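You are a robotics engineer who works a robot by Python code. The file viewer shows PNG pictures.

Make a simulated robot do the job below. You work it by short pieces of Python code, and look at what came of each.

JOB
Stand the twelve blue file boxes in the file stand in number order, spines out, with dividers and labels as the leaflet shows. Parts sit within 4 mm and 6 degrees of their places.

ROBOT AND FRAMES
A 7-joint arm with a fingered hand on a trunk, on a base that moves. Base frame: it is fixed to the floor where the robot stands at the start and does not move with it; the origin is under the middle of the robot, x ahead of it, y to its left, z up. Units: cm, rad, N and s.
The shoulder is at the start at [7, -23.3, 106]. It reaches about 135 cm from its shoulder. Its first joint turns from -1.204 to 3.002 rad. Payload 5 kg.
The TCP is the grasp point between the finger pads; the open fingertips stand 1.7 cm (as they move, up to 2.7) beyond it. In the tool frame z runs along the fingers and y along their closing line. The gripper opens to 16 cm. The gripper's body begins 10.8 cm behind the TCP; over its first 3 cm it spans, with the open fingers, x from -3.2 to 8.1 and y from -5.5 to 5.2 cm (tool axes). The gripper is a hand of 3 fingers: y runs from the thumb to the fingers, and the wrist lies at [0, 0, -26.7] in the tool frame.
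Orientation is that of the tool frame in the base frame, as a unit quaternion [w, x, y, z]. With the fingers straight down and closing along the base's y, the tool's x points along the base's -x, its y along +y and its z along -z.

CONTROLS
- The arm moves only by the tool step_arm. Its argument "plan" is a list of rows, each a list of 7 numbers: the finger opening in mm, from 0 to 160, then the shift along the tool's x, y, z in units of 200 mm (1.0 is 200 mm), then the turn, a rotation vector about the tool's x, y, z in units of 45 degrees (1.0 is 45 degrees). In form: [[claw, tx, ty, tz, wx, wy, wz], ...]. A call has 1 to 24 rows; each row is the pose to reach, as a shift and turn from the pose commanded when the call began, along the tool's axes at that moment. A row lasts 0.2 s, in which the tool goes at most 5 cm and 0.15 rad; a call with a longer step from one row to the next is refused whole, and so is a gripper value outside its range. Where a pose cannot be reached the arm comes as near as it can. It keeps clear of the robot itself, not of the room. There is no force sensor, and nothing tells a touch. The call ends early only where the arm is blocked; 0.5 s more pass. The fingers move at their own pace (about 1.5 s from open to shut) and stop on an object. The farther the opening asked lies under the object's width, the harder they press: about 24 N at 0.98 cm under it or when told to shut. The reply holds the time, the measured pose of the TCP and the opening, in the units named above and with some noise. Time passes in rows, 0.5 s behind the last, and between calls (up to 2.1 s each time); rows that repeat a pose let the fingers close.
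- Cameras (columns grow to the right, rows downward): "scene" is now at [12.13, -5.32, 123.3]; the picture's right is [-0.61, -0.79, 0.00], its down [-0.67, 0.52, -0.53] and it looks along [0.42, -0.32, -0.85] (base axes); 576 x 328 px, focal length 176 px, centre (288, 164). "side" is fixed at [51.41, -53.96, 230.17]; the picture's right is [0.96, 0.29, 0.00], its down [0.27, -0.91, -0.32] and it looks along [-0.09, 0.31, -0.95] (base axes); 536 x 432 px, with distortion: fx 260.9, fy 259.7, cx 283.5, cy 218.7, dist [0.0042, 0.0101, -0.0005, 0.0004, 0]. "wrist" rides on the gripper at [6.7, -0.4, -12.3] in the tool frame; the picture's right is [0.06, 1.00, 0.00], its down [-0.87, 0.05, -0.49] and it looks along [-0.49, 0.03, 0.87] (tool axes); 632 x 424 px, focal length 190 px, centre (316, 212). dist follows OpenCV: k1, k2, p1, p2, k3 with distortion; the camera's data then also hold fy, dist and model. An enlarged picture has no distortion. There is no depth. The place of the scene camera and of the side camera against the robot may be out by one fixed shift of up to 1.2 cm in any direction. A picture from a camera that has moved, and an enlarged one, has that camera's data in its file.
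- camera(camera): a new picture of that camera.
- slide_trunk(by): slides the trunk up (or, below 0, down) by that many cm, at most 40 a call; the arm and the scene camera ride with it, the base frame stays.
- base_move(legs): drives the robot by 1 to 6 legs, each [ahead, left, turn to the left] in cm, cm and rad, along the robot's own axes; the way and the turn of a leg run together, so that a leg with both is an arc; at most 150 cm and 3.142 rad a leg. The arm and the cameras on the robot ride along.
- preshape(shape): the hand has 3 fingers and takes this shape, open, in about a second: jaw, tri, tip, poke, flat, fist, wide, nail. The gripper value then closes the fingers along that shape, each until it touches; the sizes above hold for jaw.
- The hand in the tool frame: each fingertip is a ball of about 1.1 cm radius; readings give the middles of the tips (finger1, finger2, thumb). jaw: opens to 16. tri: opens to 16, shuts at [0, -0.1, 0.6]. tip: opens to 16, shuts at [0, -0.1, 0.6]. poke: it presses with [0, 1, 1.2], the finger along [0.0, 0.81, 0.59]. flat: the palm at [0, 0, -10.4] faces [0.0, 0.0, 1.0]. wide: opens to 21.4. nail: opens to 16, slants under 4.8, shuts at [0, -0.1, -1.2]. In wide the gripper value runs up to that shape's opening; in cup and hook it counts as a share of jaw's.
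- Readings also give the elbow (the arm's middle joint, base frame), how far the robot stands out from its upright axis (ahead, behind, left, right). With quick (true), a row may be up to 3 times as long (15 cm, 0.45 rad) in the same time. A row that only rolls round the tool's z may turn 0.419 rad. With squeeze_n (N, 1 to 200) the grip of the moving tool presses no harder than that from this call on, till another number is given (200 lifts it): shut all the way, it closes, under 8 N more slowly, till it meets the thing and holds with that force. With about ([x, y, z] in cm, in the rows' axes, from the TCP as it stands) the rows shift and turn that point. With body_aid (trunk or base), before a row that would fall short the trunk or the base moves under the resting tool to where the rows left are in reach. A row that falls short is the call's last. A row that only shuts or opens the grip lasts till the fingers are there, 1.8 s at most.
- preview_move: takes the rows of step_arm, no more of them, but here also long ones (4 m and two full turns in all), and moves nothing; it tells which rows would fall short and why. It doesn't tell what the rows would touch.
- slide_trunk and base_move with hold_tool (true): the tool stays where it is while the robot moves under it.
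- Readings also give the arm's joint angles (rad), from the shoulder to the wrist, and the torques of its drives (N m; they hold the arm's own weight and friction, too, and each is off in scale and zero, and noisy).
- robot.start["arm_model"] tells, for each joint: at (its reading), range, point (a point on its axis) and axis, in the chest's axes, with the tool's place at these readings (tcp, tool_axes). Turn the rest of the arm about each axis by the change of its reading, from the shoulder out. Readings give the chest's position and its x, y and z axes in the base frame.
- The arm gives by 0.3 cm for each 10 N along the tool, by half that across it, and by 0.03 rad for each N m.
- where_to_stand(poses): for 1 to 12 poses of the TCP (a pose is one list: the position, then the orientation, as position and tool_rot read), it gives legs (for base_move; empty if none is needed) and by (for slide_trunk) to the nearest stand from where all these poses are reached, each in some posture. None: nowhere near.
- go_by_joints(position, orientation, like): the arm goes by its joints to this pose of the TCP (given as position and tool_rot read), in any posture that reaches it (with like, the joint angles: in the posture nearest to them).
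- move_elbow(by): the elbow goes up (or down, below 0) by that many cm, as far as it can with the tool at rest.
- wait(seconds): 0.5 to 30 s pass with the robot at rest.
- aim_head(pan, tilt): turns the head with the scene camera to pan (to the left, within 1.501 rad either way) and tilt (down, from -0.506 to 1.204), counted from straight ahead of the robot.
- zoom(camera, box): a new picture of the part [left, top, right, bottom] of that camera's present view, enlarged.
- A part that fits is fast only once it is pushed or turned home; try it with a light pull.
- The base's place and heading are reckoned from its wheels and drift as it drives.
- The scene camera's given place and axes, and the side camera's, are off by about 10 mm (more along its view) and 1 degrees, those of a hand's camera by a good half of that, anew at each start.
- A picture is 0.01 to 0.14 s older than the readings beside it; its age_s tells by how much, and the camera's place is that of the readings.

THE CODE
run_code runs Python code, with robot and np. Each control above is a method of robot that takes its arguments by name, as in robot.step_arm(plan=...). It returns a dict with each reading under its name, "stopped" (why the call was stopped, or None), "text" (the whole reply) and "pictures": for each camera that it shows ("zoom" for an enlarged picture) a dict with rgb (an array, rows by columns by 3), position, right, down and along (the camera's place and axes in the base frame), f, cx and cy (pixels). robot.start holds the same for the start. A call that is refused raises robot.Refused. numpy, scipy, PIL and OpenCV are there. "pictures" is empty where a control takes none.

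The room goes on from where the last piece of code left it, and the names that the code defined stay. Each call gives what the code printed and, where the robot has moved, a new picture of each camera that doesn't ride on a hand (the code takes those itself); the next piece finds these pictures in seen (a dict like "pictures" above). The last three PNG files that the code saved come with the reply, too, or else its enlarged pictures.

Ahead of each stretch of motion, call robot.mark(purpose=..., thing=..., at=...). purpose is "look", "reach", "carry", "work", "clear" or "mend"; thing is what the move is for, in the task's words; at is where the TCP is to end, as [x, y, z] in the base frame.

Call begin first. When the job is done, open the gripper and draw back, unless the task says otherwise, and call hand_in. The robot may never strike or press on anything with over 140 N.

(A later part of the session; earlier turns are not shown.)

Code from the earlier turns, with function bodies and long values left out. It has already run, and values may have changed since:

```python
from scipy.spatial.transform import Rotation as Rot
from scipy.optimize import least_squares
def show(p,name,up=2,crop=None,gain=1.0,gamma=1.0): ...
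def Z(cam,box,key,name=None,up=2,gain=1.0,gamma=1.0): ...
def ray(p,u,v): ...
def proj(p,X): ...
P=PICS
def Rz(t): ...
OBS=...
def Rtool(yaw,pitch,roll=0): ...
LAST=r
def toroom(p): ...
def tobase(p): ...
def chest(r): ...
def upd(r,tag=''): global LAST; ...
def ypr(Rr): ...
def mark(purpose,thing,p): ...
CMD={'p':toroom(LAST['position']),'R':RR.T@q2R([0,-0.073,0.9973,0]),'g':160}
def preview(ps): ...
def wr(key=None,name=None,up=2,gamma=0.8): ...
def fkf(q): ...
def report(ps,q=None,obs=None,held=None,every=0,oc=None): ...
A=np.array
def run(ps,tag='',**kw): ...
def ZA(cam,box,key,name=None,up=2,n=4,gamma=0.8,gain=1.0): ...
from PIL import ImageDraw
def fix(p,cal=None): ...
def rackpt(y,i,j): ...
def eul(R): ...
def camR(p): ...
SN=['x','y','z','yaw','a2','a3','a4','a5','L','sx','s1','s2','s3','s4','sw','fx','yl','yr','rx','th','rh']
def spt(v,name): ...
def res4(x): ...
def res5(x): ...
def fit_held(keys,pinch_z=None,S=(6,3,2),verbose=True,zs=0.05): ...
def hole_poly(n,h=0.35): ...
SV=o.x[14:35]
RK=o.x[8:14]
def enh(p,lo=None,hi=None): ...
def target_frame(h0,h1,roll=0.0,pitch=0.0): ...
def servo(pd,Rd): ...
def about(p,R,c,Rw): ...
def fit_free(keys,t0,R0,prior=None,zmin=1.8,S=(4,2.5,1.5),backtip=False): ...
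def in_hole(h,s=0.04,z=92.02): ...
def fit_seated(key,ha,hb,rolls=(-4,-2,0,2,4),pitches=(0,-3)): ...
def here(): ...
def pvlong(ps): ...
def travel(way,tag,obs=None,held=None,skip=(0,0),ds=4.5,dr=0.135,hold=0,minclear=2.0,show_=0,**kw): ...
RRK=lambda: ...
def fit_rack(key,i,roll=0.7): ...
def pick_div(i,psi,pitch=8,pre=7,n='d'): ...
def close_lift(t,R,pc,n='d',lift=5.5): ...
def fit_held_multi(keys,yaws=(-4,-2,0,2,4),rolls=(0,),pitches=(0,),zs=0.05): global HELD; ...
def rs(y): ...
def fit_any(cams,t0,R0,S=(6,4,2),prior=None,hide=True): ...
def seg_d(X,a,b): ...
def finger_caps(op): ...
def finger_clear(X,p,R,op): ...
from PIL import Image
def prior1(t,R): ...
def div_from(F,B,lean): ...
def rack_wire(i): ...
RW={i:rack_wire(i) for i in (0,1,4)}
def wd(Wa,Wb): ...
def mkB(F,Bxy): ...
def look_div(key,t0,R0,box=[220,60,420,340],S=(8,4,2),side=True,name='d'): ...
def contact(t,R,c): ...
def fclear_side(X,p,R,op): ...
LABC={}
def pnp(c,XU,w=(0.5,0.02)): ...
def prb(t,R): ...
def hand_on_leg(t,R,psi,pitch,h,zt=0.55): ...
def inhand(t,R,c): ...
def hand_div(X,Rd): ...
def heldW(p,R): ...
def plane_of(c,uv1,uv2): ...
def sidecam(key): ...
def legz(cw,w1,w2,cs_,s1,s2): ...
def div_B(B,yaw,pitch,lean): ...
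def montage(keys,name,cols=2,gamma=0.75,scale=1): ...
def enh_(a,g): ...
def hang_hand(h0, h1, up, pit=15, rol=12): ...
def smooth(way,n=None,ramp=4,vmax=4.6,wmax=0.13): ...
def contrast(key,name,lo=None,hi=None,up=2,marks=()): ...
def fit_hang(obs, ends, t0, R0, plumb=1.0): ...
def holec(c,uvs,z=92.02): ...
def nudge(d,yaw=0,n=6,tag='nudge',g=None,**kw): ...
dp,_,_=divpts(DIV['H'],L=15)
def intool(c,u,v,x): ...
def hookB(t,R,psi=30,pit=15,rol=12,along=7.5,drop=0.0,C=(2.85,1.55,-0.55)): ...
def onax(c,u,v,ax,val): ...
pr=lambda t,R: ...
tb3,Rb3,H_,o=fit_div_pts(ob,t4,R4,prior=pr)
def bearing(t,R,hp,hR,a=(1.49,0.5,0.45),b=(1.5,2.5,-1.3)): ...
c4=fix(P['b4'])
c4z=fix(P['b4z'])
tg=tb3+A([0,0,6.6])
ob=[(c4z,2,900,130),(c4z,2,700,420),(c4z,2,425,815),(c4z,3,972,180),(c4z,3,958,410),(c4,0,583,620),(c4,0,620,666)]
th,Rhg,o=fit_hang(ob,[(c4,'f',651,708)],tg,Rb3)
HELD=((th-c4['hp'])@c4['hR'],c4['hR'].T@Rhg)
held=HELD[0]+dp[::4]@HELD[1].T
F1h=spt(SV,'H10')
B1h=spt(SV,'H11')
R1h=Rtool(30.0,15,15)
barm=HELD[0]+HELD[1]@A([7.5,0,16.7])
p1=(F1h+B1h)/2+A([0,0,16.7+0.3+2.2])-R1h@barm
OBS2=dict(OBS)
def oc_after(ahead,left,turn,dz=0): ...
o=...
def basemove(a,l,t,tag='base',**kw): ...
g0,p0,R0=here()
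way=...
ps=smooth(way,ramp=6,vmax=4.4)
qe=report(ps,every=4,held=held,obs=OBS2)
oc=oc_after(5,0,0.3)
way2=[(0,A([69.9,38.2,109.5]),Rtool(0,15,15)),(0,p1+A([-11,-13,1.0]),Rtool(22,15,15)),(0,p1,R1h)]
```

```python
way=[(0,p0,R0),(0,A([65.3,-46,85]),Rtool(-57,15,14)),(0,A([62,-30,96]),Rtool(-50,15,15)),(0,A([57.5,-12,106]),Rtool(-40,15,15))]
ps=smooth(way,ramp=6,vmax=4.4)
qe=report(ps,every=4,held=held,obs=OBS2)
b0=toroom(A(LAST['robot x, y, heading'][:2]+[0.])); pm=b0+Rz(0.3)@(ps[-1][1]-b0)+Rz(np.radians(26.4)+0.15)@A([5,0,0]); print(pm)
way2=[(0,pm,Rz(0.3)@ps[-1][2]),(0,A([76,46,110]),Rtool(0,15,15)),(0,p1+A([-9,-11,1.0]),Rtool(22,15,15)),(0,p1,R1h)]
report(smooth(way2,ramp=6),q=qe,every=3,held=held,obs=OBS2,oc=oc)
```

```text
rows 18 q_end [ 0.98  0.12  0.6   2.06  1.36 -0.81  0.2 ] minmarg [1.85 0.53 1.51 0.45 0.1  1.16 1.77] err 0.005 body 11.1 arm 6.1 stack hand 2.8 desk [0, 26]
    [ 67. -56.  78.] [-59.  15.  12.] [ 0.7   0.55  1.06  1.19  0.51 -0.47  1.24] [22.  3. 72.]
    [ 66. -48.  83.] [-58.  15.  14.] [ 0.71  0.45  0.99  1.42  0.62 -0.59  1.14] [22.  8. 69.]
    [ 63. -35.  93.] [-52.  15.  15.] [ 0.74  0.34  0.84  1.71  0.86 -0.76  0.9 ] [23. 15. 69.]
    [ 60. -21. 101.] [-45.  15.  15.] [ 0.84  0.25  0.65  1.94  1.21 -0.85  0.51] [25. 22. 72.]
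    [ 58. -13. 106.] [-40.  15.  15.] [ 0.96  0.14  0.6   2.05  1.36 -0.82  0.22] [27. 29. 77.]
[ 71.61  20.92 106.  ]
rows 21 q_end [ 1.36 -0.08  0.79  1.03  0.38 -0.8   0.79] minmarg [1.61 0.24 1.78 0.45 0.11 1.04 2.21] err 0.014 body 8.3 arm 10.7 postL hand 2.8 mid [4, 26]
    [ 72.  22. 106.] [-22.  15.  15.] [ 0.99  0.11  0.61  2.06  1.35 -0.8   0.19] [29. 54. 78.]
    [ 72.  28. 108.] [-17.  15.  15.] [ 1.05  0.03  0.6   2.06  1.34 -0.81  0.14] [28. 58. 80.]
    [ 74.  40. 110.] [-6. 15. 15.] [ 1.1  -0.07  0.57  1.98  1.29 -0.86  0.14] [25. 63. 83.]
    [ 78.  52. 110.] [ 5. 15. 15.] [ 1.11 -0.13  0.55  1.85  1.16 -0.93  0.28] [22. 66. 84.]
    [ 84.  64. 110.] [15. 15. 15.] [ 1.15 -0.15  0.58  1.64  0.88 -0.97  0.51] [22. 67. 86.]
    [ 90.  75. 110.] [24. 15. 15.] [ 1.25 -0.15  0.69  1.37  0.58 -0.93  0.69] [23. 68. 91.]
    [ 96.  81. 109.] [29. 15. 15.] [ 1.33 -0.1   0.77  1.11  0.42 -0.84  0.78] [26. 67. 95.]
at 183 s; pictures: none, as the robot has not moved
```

```python
way=[(0,p0,R0),(0,A([65.3,-46,85]),Rtool(-57,15,14)),(0,A([62,-30,97]),Rtool(-50,15,15)),(0,A([57,-12.5,108]),Rtool(-42,15,15))]
ps=smooth(way,ramp=6,vmax=4.4)
mark('carry','divider',p1)
if run(ps,'carry1'):
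    wr('b5')
    P['pre_scene']=robot.camera(camera='scene')['pictures']['scene']
    ZA('scene',[225,105,335,170],'b5s',None)
    r=basemove(5,0,0.3)
    wr('b6'); 
montage(['b5','b6'],'b56.png',2)
```

```text
carry1 t 187.4 stop None room [ 57.06 -12.53 108.06] ypr [-41.89  15.08  14.86] open 0.0 q [ 1.14  0.01  0.73  2.07  1.22 -0.7   0.1 ] el [28. 39. 84.] zc 105.83
   model [ 1.02  0.13  0.59  2.05  1.38 -0.76  0.17]
base t 191.8 stop None room [ 71.15  20.24 108.08] ypr [-24.85  15.08  14.87] open 0.0 q [ 1.14  0.01  0.73  2.07  1.22 -0.7   0.1 ] el [28. 60. 85.] zc 105.8
base [-32.59  38.49   0.  ] 43.72580500137396 cmd [ 71.57  20.08 108.  ] [-24.64  15.    15.  ]
at 192 s; pictures: scene, side, b56.png
```

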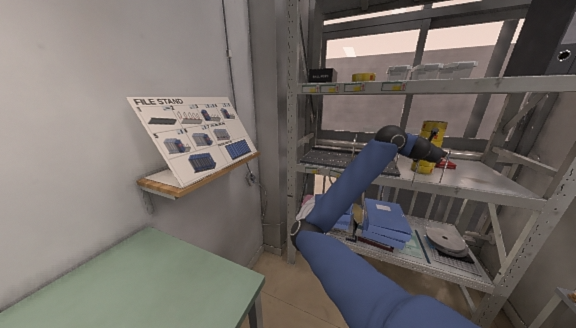

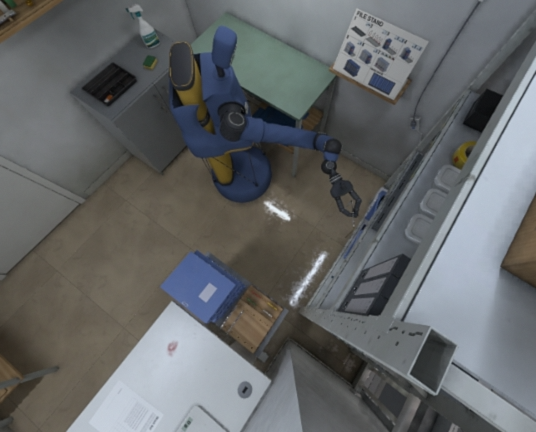

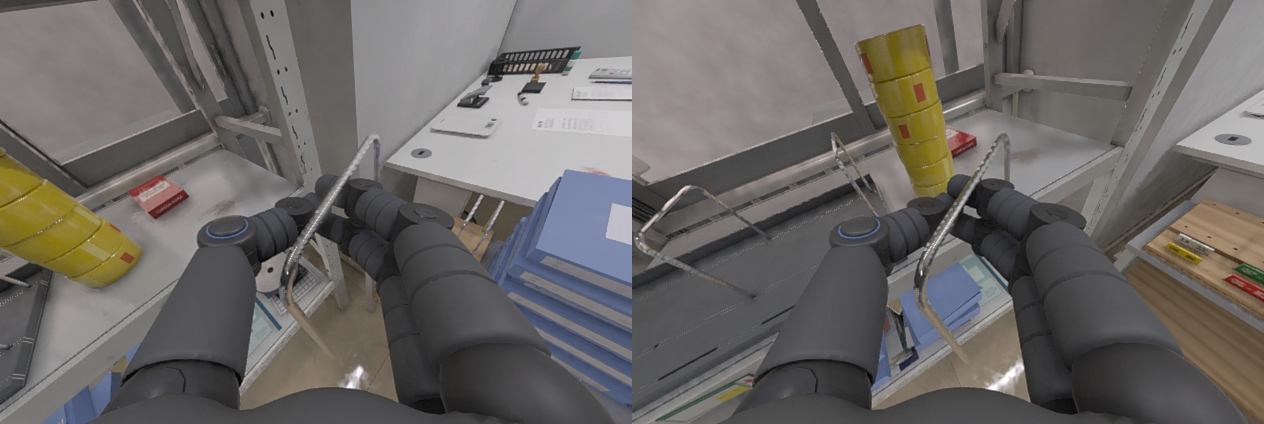

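```python
print(SV,SN,RK)
ZA('wrist',[0,170,280,380],'b6a',None); ZA('wrist',[480,180,632,320],'b6b',None)
def marks(key,X,name,up=2,gamma=0.7,cam=None,gain=1.0,r=5):
    c=cam or fix(P[key]); show(P[key],name,up,gamma=gamma,gain=gain); im=Image.open(name).convert('RGB'); d=ImageDraw.Draw(im); out=[]
    for x in X:
        u,v=proj(c,x)[0]*up; out.append((round(u,1),round(v,1)))
        d.line([(u-r-4,v),(u-r+1,v)],fill=(0,255,0)); d.line([(u+r-1,v),(u+r+4,v)],fill=(0,255,0)); d.line([(u,v-r-4),(u,v-r+1)],fill=(0,255,0)); d.line([(u,v+r-1),(u,v+r+4)],fill=(0,255,0))
    im.save(name); return [tuple(float(a) for a in o) for o in out]
print(marks('b6a',[spt(SV,n) for n in ('H30','H31','H40','H41','H50','H51','S3l','S3r','S2r','RR')],'b6a.png'))
print(marks('b6b',[rackpt(RK,i,j) for i in (2,3,4) for j in (0,1)],'b6b.png'))
```

```text
[ 90.84  81.43  92.02   0.01  15.99  30.02  42.    54.01  15.    -6.41   7.96  22.99  36.    47.99   7.06  -7.83   1.36 -55.54  19.66   1.75   2.41] ['x', 'y', 'z', 'yaw', 'a2', 'a3', 'a4', 'a5', 'L', 'sx', 's1', 's2', 's3', 's4', 'sw', 'fx', 'yl', 'yr', 'rx', 'th', 'rh'] [ 60.97 -50.47  59.81   0.01   5.01  15.  ]
[(505.7, 495.7), (568.1, 268.6), (788.4, 352.6), (782.7, 171.1), (1033.1, 228.7), (974.8, 83.8), (536.5, 605.4), (729.2, 501.5), (357.8, 701.7), (983.1, 41.1)]
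[(1111.5, 426.5), (1284.4, 269.3), (951.0, 353.1), (1122.2, 209.4), (809.7, 288.5), (978.5, 156.3)]
at 193 s; pictures: b6a.png, b6b.png
```

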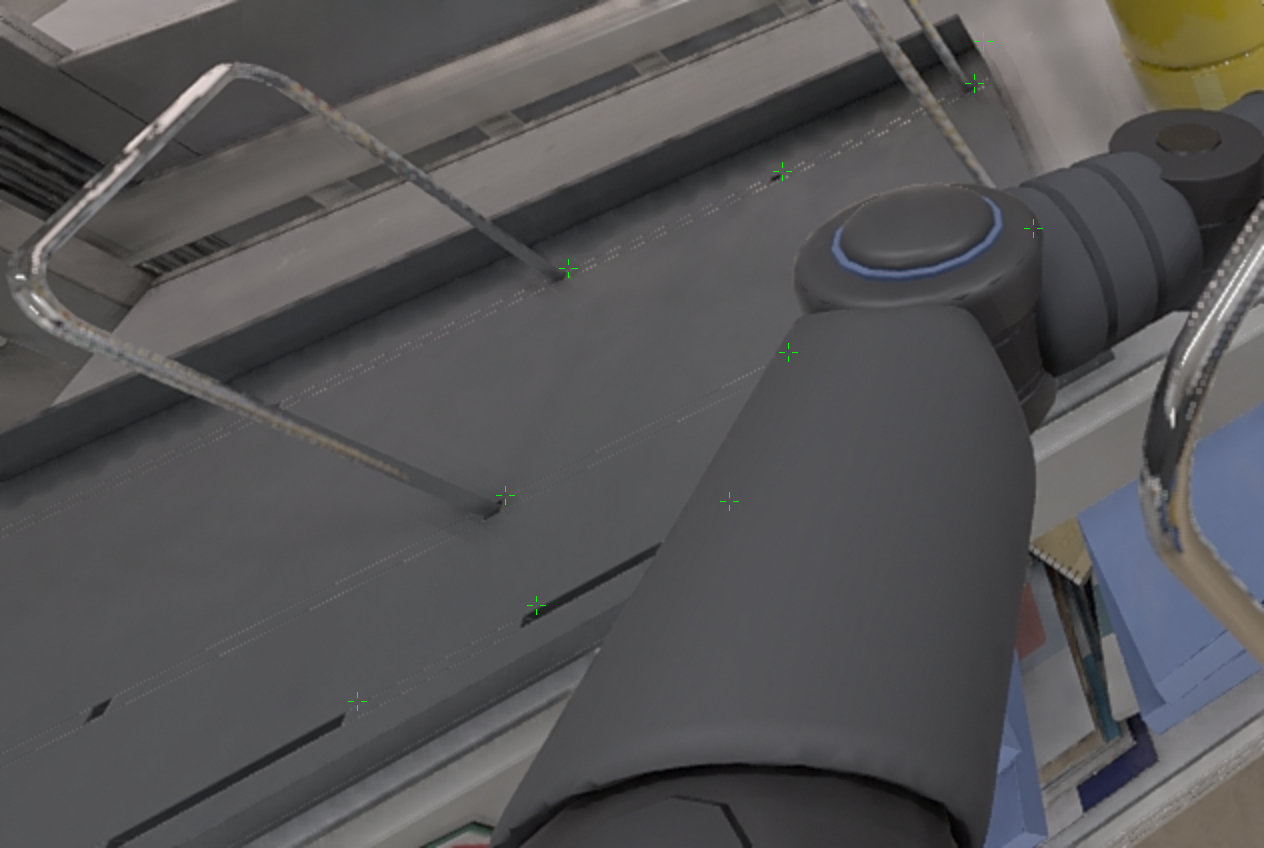

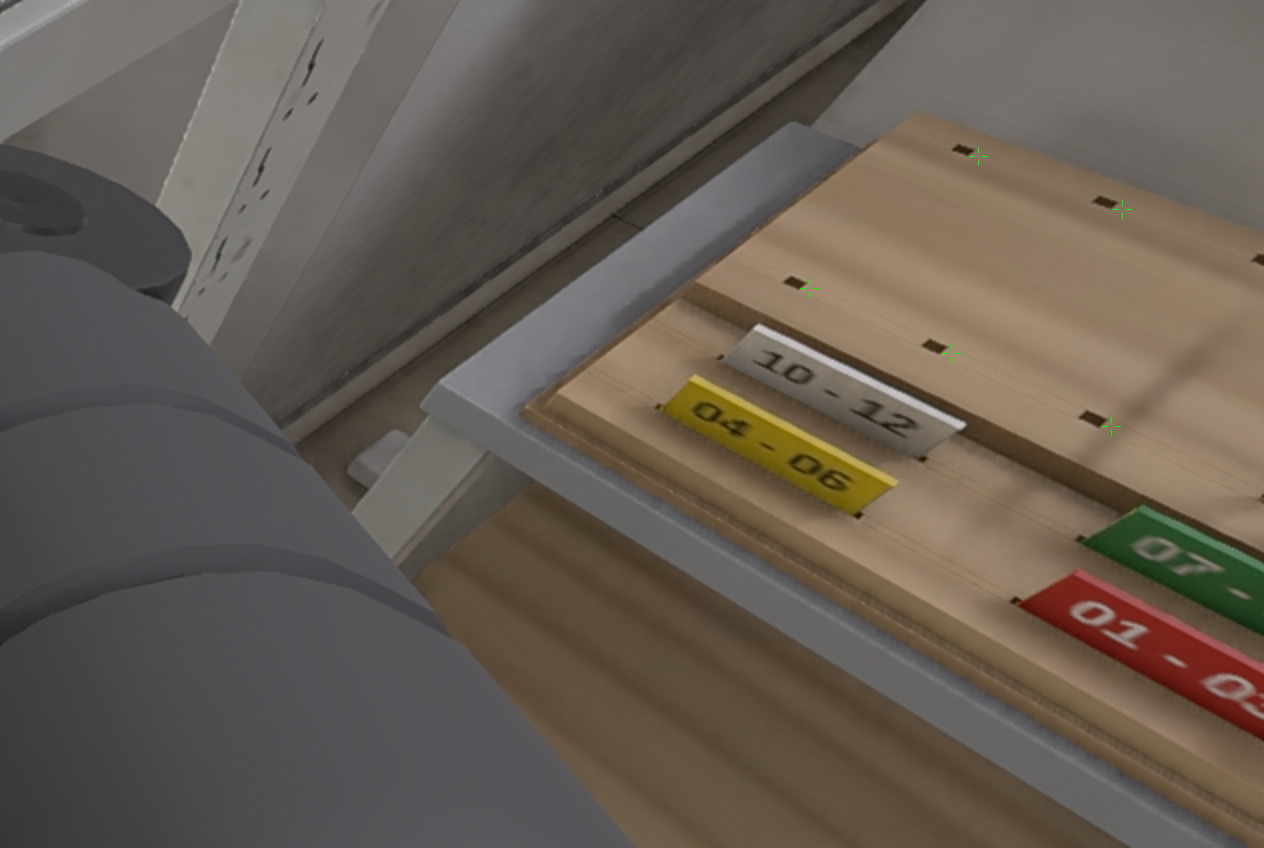

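```python
ca=fix(P['b6a']); cb=fix(P['b6b'])
obs=[(ca,spt(SV,'H20'),(99,710)),(ca,spt(SV,'H30'),(491,509)),(ca,spt(SV,'H31'),(560,276)),(ca,spt(SV,'H41'),(777,177)),(ca,spt(SV,'H51'),(969,88)),(ca,spt(SV,'S3l'),(523,621)),(ca,spt(SV,'S2r'),(344,718)),
     (cb,rackpt(RK,2,0),(1093,417)),(cb,rackpt(RK,3,0),(934,346)),(cb,rackpt(RK,3,1),(1105,202)),(cb,rackpt(RK,4,0),(794,282)),(cb,rackpt(RK,4,1),(963,150))]
bc=A([-32.59,38.49,0])
def TF(x,X): return bc+Rz(x[2])@(A(X,float)-bc)+A([x[0],x[1],0])
def res(x):
    out=[]
    for c,X,uv in obs:
        o,d=ray(c,uv[0]/2,uv[1]/2); d=Rot.from_rotvec(x[4:7]).as_matrix()@d; w=TF(x,X)+A([0,0,x[3]])-o; out+=list(np.cross(w,d)/np.linalg.norm(w)/0.002)
    return np.r_[out,x[:2]/1.0,x[2]/0.02,x[3]/0.1,x[4:7]/0.003]
o=least_squares(res,np.zeros(7)); print(o.x.round(4),np.abs(o.fun).max())
for n,X in [('H1',spt(SV,'H10')),('H3',spt(SV,'H30')),('H5',spt(SV,'H50')),('rack',rackpt(RK,1,0))]: print(n,TF(o.x,X)-X)
ODO=o.x[:3].copy()
```

```text
[-0.24 -0.61  0.01  0.01  0.    0.   -0.  ] 0.935935646013566
H1 [-0.56  0.32  0.  ]
H3 [-0.34  0.33  0.  ]
H5 [-0.16  0.33  0.  ]
rack [0.44 0.03 0.  ]
at 193 s; pictures: none, as the robot has not moved
```

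```python
SV_old=SV.copy(); RK_old=RK.copy()
SV=SV.copy(); SV[:3]=TF(ODO,SV[:3]); SV[3]+=ODO[2]
RK=RK.copy(); RK[:3]=TF(ODO,RK[:3]); RK[3]+=ODO[2]
RW={i:A([TF(ODO,x) for x in RW[i]]) for i in (0,1)}
print(SV[:4],np.degrees(SV[3]),RK[:4],LABC)
OBS['postL']=([80.4,85.4,0],[85,93,220]); OBS['braceL']=([84,85.9,99],[128,89,102.2]); OBS['rack']=([44,-66,57],[53,-49,75]); OBS['d3']=([90.6,51.2,91],[106.4,52.4,108.2]); OBS['d5']=([90.8,27.3,91],[106.6,28.6,108.2])
F1h=spt(SV,'H10'); B1h=spt(SV,'H11')
R1h=Rtool(np.degrees(SV[3])+31.0,15,15)
p1=(F1h+B1h)/2+A([0,0,16.7+0.3+2.6])-R1h@barm; print(p1)
g0,p0,R0=here()
way2=[(0,p0,R0),(0,A([75,46,110.5]),Rtool(0,15,15)),(0,p1+A([-9,-11,1.0]),Rtool(23,15,15)),(0,p1,R1h)]
ps=smooth(way2,ramp=6,vmax=4.4)
report(ps,every=4,held=held)
print(preview(ps[:24]))
```

```text
[90.28 81.75 92.02  0.02] 1.1810056322207467 [ 61.41 -50.37  59.81   0.01] {'red': (array([ 46.57, -40.06,  61.3 ]), array([ 53.61, -39.85,  61.3 ])), 'green': (array([ 46.52, -45.02,  61.3 ]), array([ 53.63, -44.93,  61.3 ])), 'yellow': (array([ 58.51, -40.01,  61.3 ]), array([ 65.48, -39.86,  61.3 ])), 'white': (array([ 58.51, -44.75,  61.3 ]), array([ 65.51, -44.67,  61.3 ]))}
[ 96.73  83.38 109.59]
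rows 21 q_end [ 1.39 -0.11  0.87  1.04  0.39 -0.83  0.69] minmarg [1.57 0.19 1.69 0.45 0.24 1.06 2.31] err 0.012 body 7.9 arm 11.2 postL hand 3.1 postL [18, 3]
    [ 72.  21. 108.] [-24.  15.  15.] [ 1.13 -0.    0.74  2.06  1.21 -0.7   0.11] [28. 61. 84.]
    [ 72.  31. 109.] [-15.  15.  15.] [ 1.17 -0.1   0.7   2.05  1.22 -0.75  0.06] [25. 65. 86.]
    [ 75.  48. 111.] [ 2. 15. 15.] [ 1.18 -0.2   0.65  1.93  1.17 -0.86  0.12] [21. 69. 88.]
    [ 83.  64. 111.] [15. 15. 15.] [ 1.2  -0.21  0.66  1.67  0.9  -0.94  0.4 ] [20. 70. 89.]
    [ 92.  78. 110.] [28. 15. 15.] [ 1.32 -0.17  0.8   1.28  0.52 -0.9   0.63] [23. 69. 94.]
    [ 97.  83. 110.] [32. 15. 15.] [ 1.39 -0.11  0.87  1.04  0.39 -0.83  0.69] [27. 67. 98.]
every row is in reach
fingertips at the last pose, as now bent (base frame): [[118.7, 48.8, 110.7], [117.8, 49.4, 107.9], [117.9, 49.9, 109.6]]
at 193 s; pictures: scene, side
```

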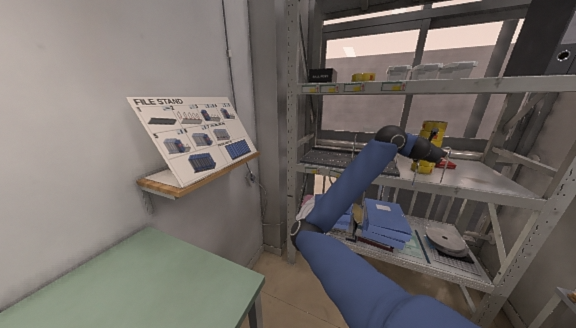

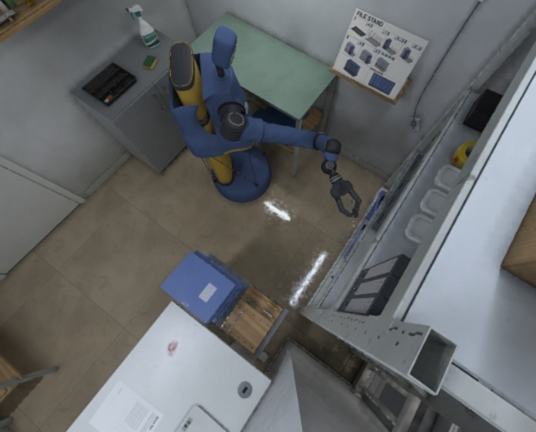

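```python
way2=[(0,p0,R0),(0,A([76.5,45,110.5]),Rtool(0,15,15)),(0,p1+A([-6.5,-11,1.0]),Rtool(24,15,15)),(0,p1,R1h)]
ps=smooth(way2,ramp=7,vmax=4.4)
report(ps,held=held)
mark('carry','divider',p1-A([0,0,3.8]))
run(ps,'carry2')
wr('b7','b7.png')
print(marks('b7',[spt(SV,n) for n in ('H10','H11','H20','H21')],'b7.png'))
```

```text
rows 22 q_end [ 1.4  -0.11  0.88  1.04  0.39 -0.82  0.68] minmarg [1.57 0.21 1.68 0.45 0.25 1.06 2.32] err 0.01 body 8.3 arm 11.2 postL hand 1.6 d3 [11, 34]
carry2 t 197.6 stop None room [ 96.87  83.26 109.59] ypr [31.85 15.36 15.  ] open 0.0 q [ 1.41 -0.12  0.89  1.06  0.41 -0.82  0.65] el [27. 68. 99.] zc 105.98
   model [ 1.4  -0.11  0.88  1.04  0.39 -0.82  0.68]
[(669.2, 716.1), (745.8, 504.4), (1052.8, 951.2), (1012.3, 585.1)]
at 198 s; pictures: scene, side, b7.png
```

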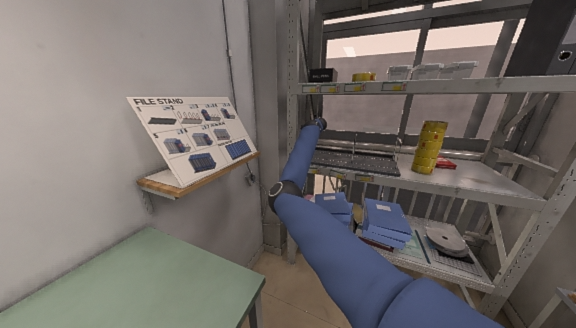

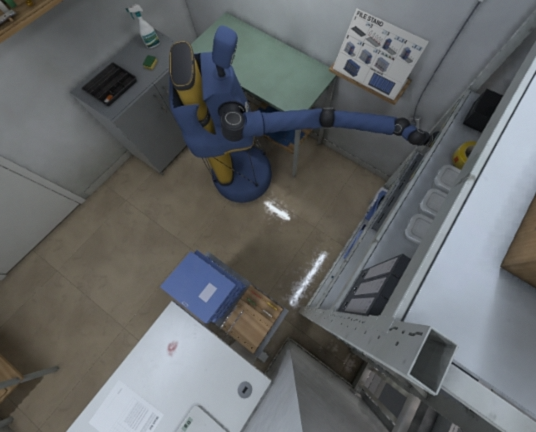

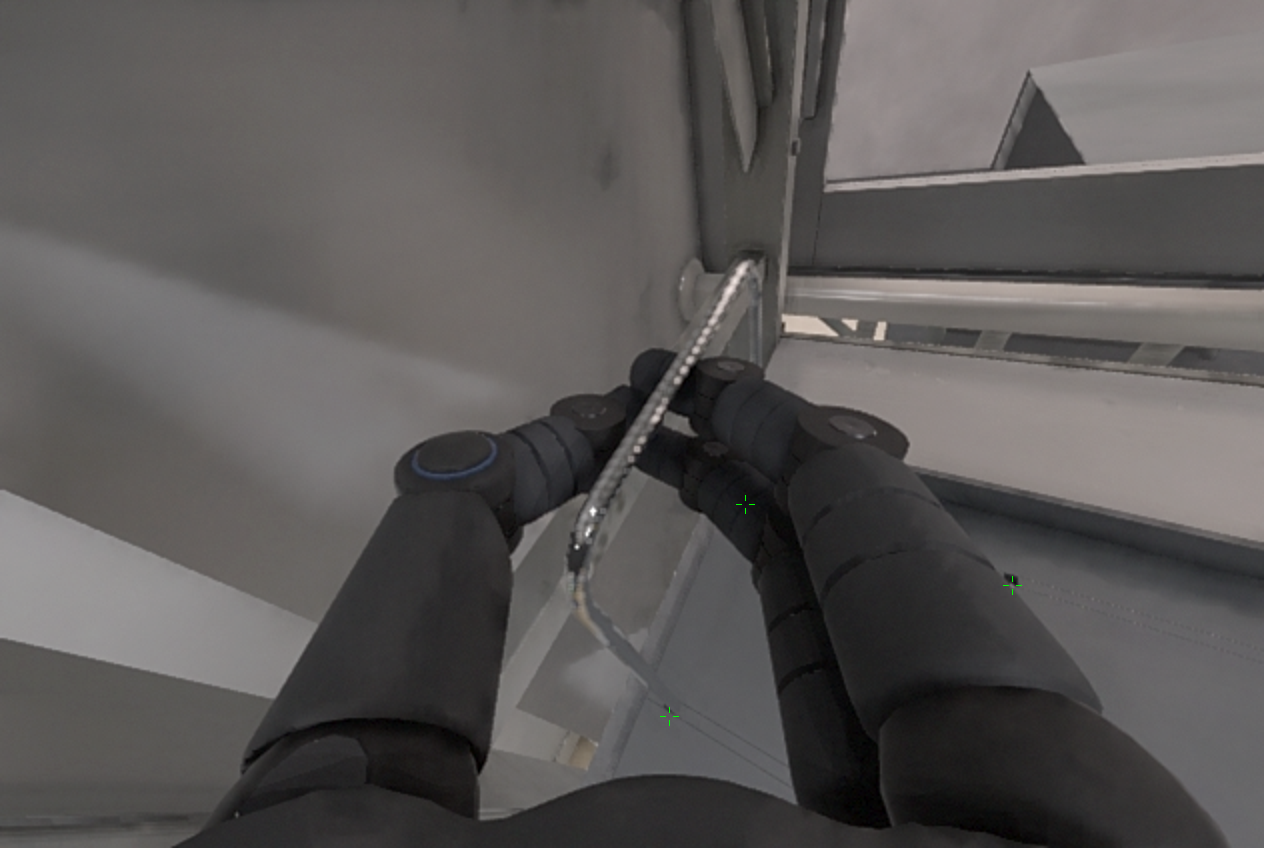

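```python
upd(robot.wait(seconds=4),'wait')
ZA('wrist',[310,335,360,368],'b8f',None,n=2); ZA('wrist',[255,110,435,380],'b8o',None,n=2)
ZA('scene',[298,122,338,162],'b8s',None,n=3)
ZA('wrist',[490,275,530,302],'b8h',None,n=2)
print(marks('b8f',[spt(SV,'H10')],'b8f.png',gain=1.3)); show(P['b8o'],'b8o.png',2,gamma=0.7); show(P['b8s'],'b8s.png',2,gamma=0.6)
```

```text
wait t 203.9 stop None room [ 96.9   83.31 109.54] ypr [31.99 15.18 15.  ] open 0.0 q [ 1.41 -0.12  0.89  1.06  0.41 -0.82  0.65] el [27. 68. 99.] zc 105.98
[(633.0, 651.7)]
at 204 s; pictures: scene, side, b8f.png, b8o.png, b8s.png
```

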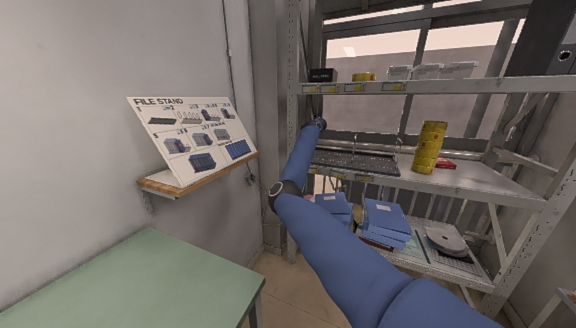

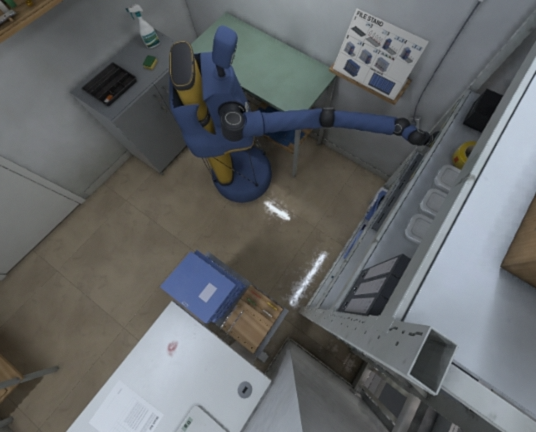

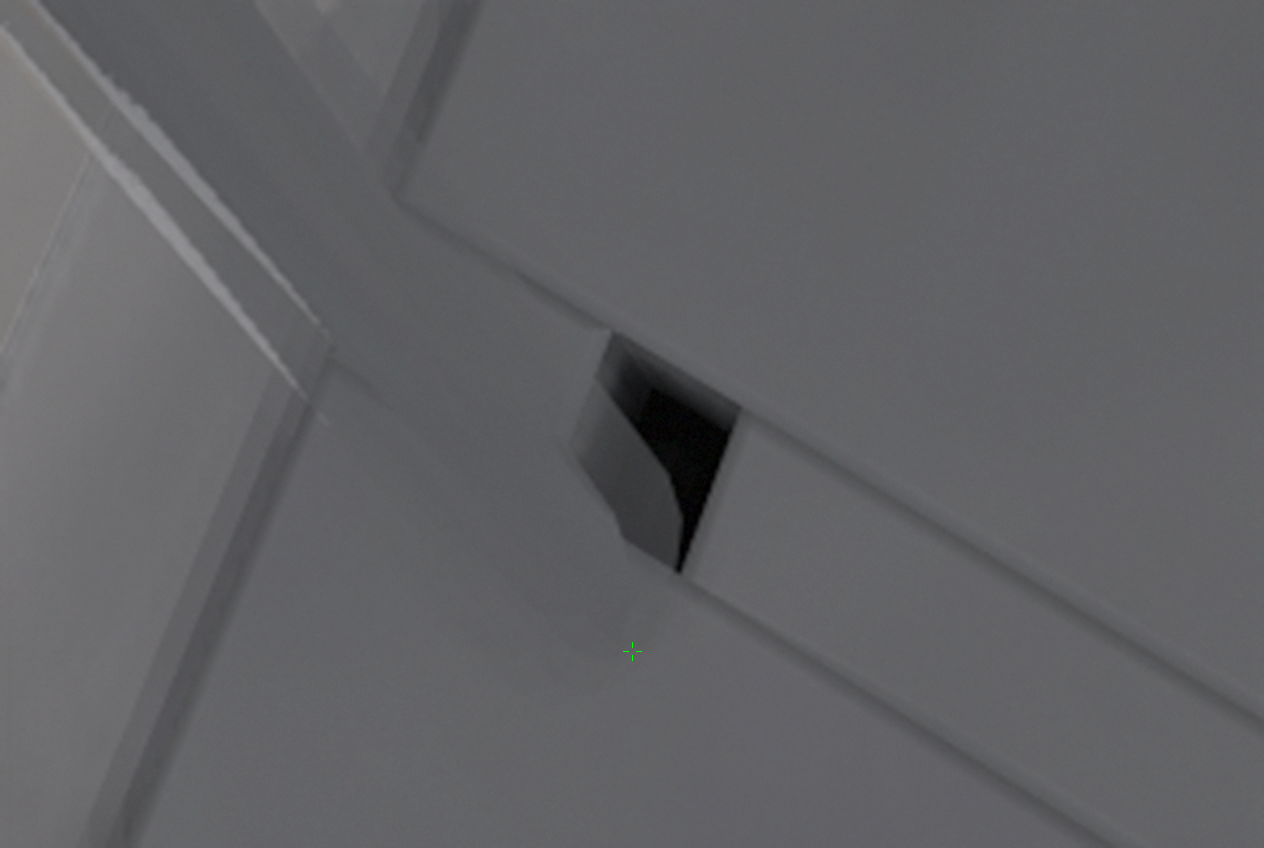

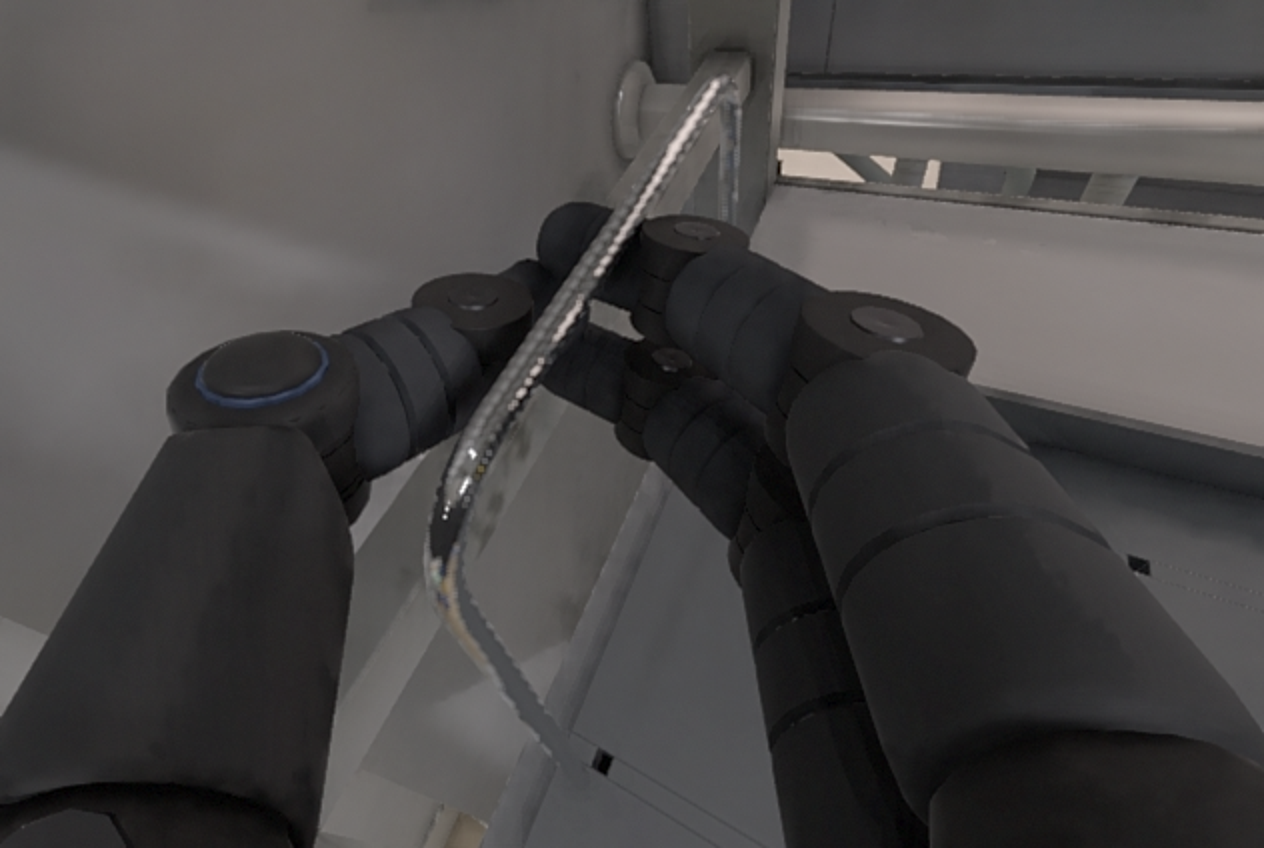

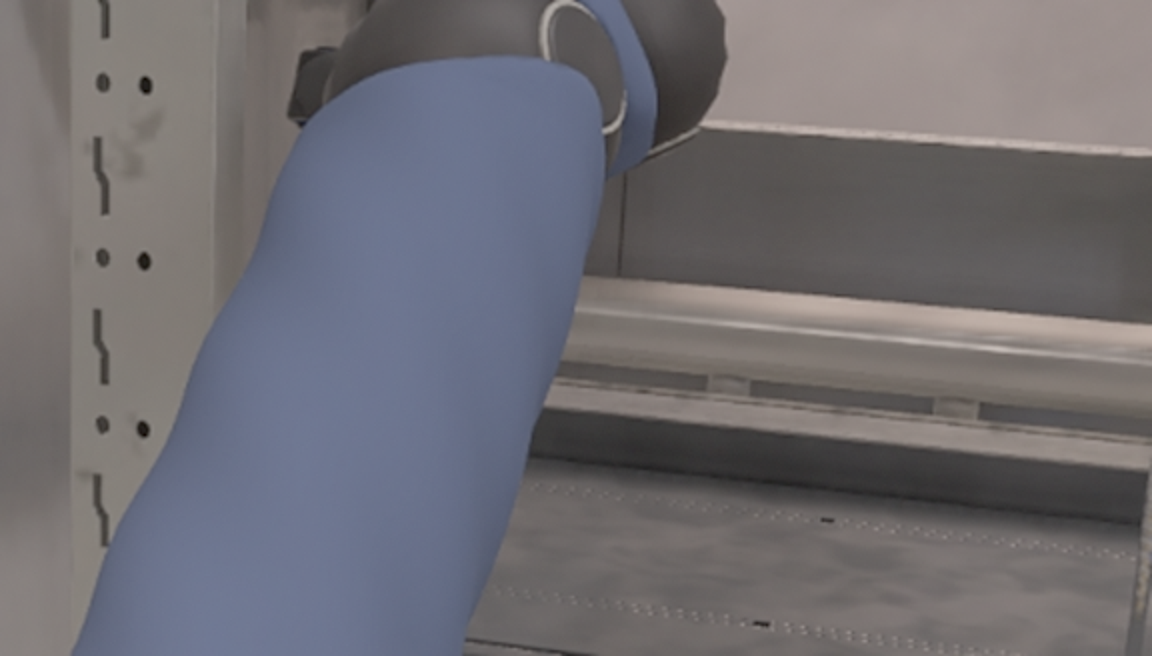

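```python
ZA('wrist',[310,335,360,368],'c1',None,n=1); ZA('wrist',[310,335,360,368],'c2',None,n=1); ZA('wrist',[310,335,360,368],'c3',None,n=1)
montage(['c1','c2','c3','b8h'],'c123.png',2,gamma=0.6)
ZA('wrist',[325,120,415,185],'cb',None,n=2); show(P['cb'],'cb.png',2,gamma=0.7)
ZA('wrist',[245,255,385,370],'cf',None,n=2); show(P['cf'],'cf.png',2,gamma=0.7,gain=1.3)
```

```text
at 204 s; pictures: c123.png, cb.png, cf.png
```

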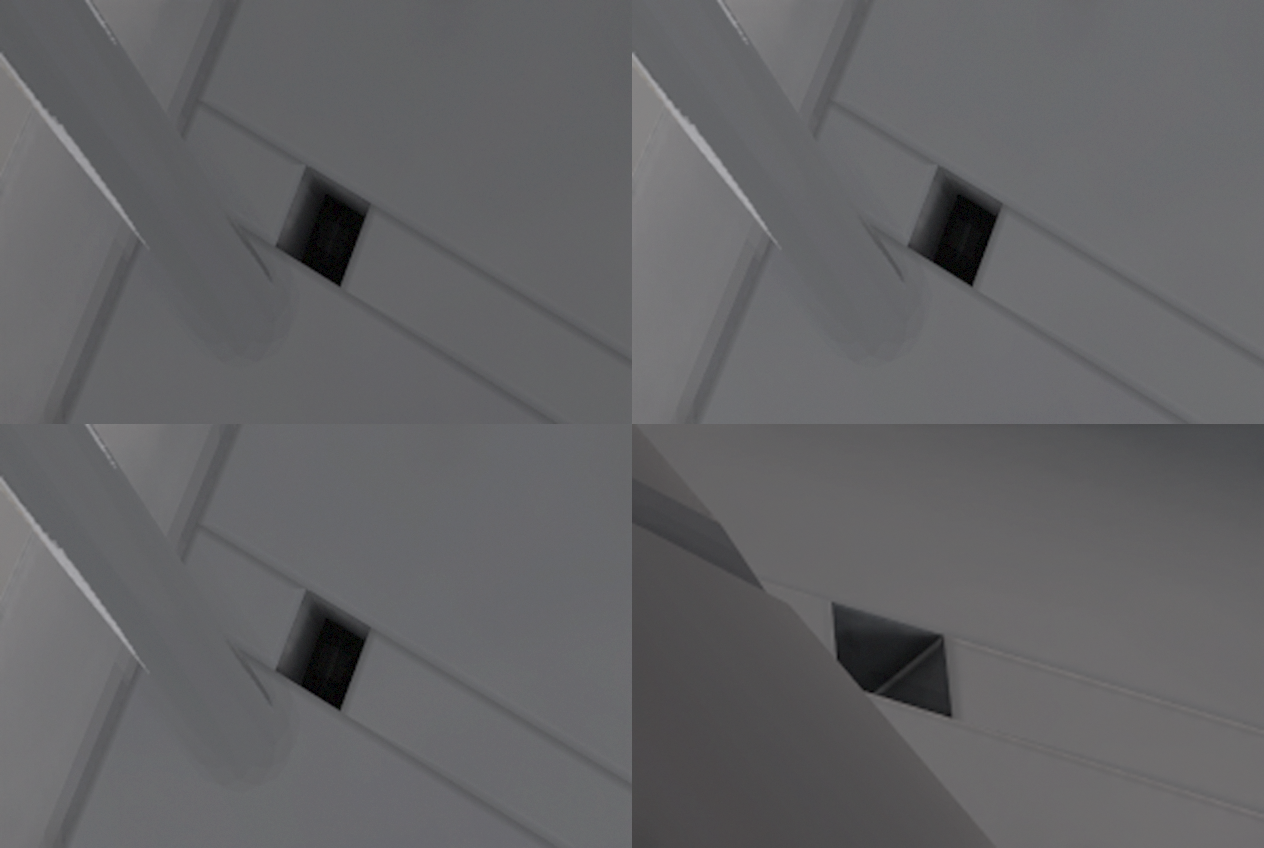

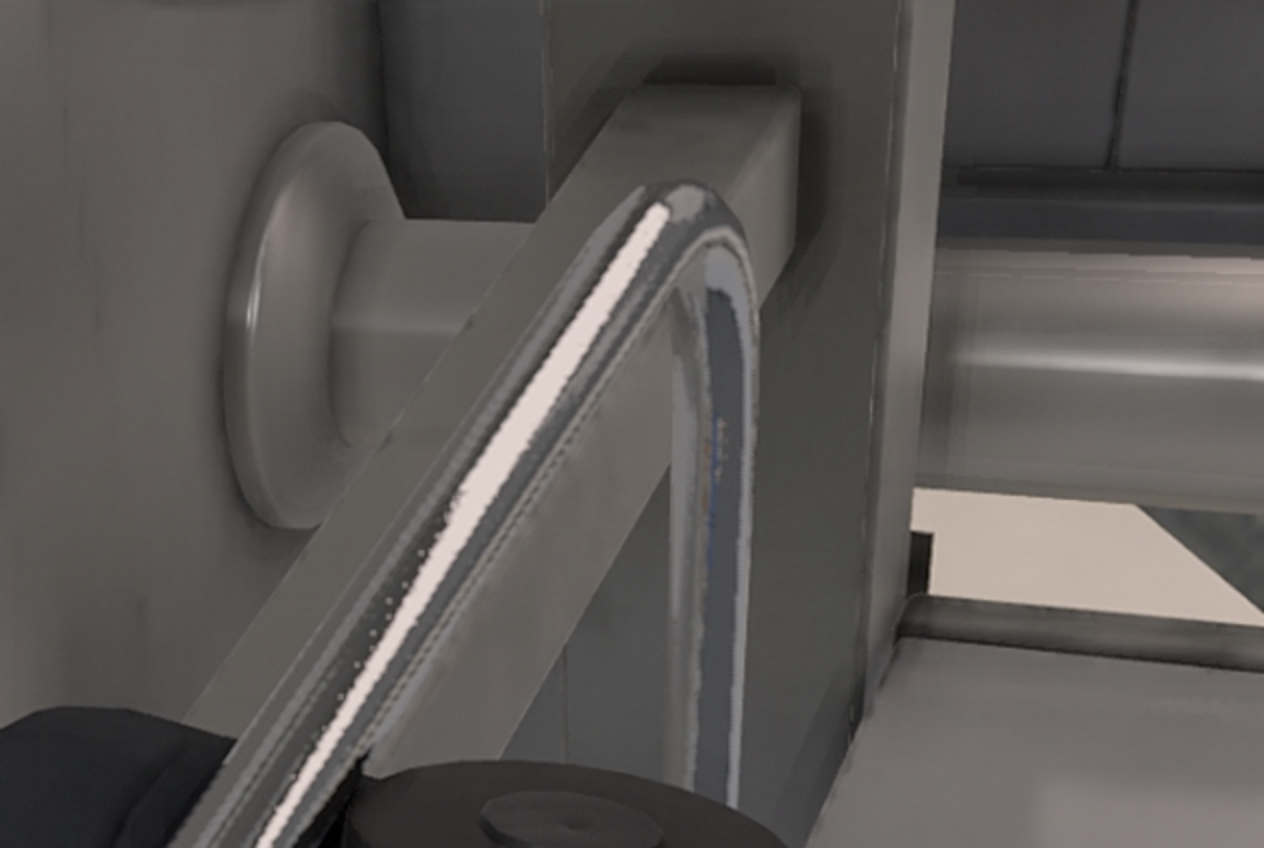

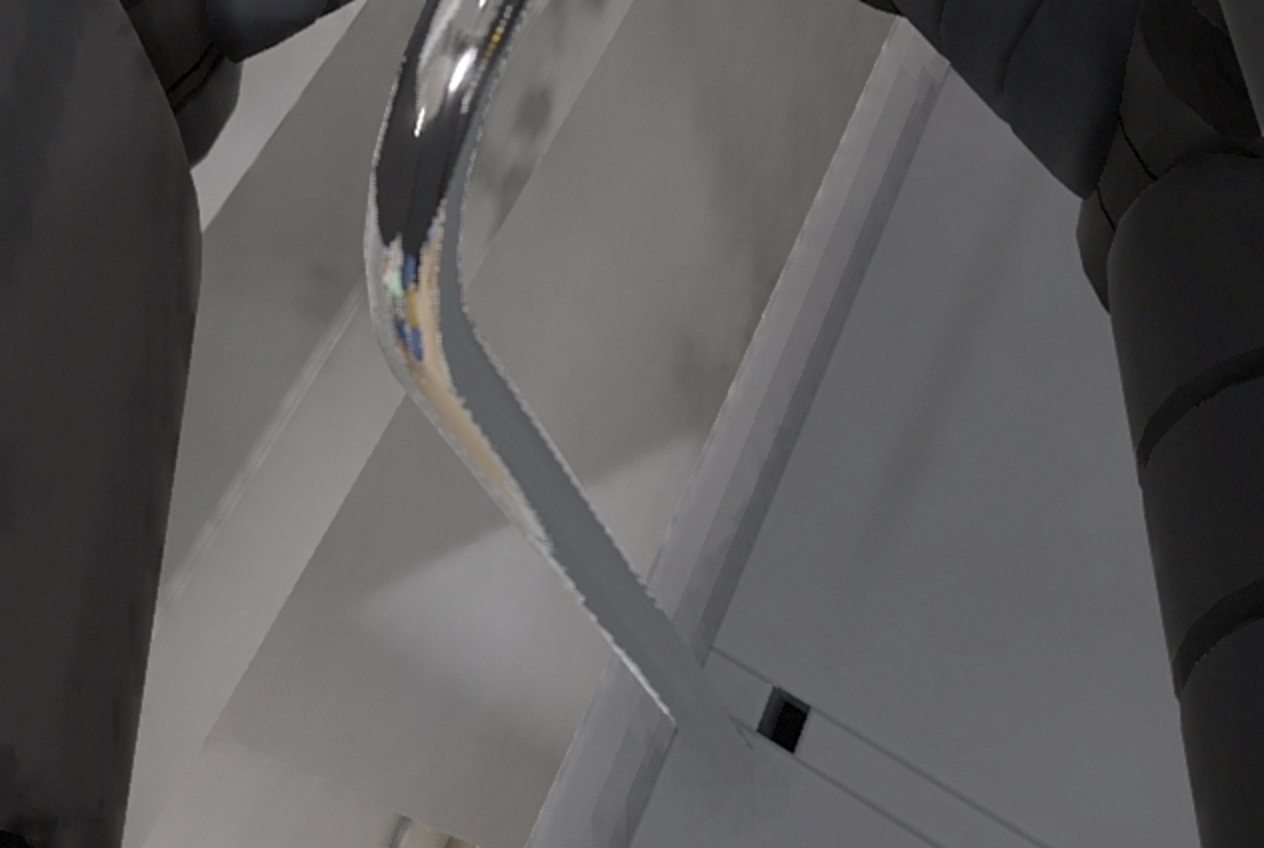

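```python
ks=[]
for i in range(6):
    r=robot.wait(seconds=0.5+0.07*i); LAST=r
    z=ZA('wrist',[310,335,360,368],'d%d'%i,None,n=1); ks.append('d%d'%i); print(r['time_s'],z.get('age_s'))
montage(ks,'d.png',3,gamma=0.6,scale=0.67)
```

```text
204.6 0.106
205.4 0.096
206.1 0.089
206.9 0.105
207.8 0.088
208.8 0.103
at 209 s; pictures: scene, side, d.png
```

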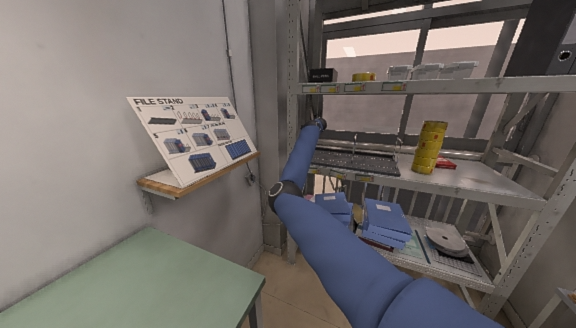

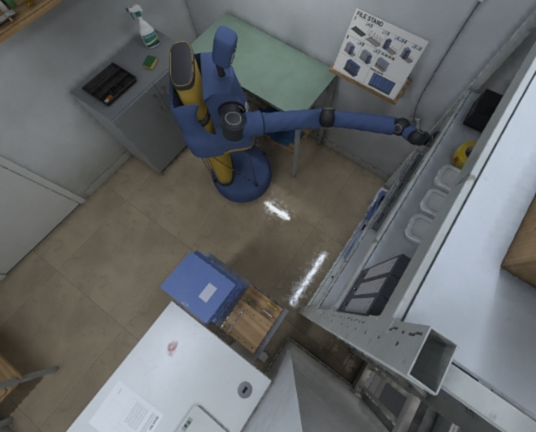

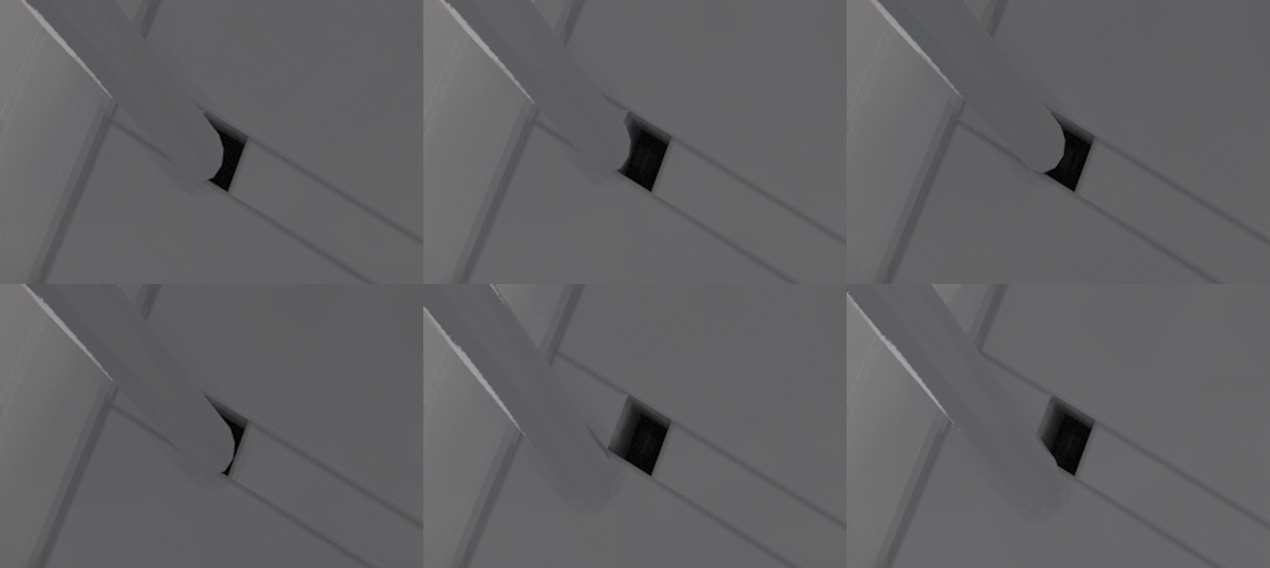

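```python
LAST=robot.wait(seconds=15)
ks=[]
for i in range(4):
    r=robot.wait(seconds=0.5+0.1*i); LAST=r
    z=ZA('wrist',[310,335,360,368],'d%d'%i,None,n=1); ks.append('d%d'%i); print(r['time_s'],z.get('age_s'))
montage(ks,'d.png',2,gamma=0.6)
```

```text
224.6 0.107
225.3 0.077
226.1 0.103
227.1 0.095
at 227 s; pictures: scene, side, d.png
```

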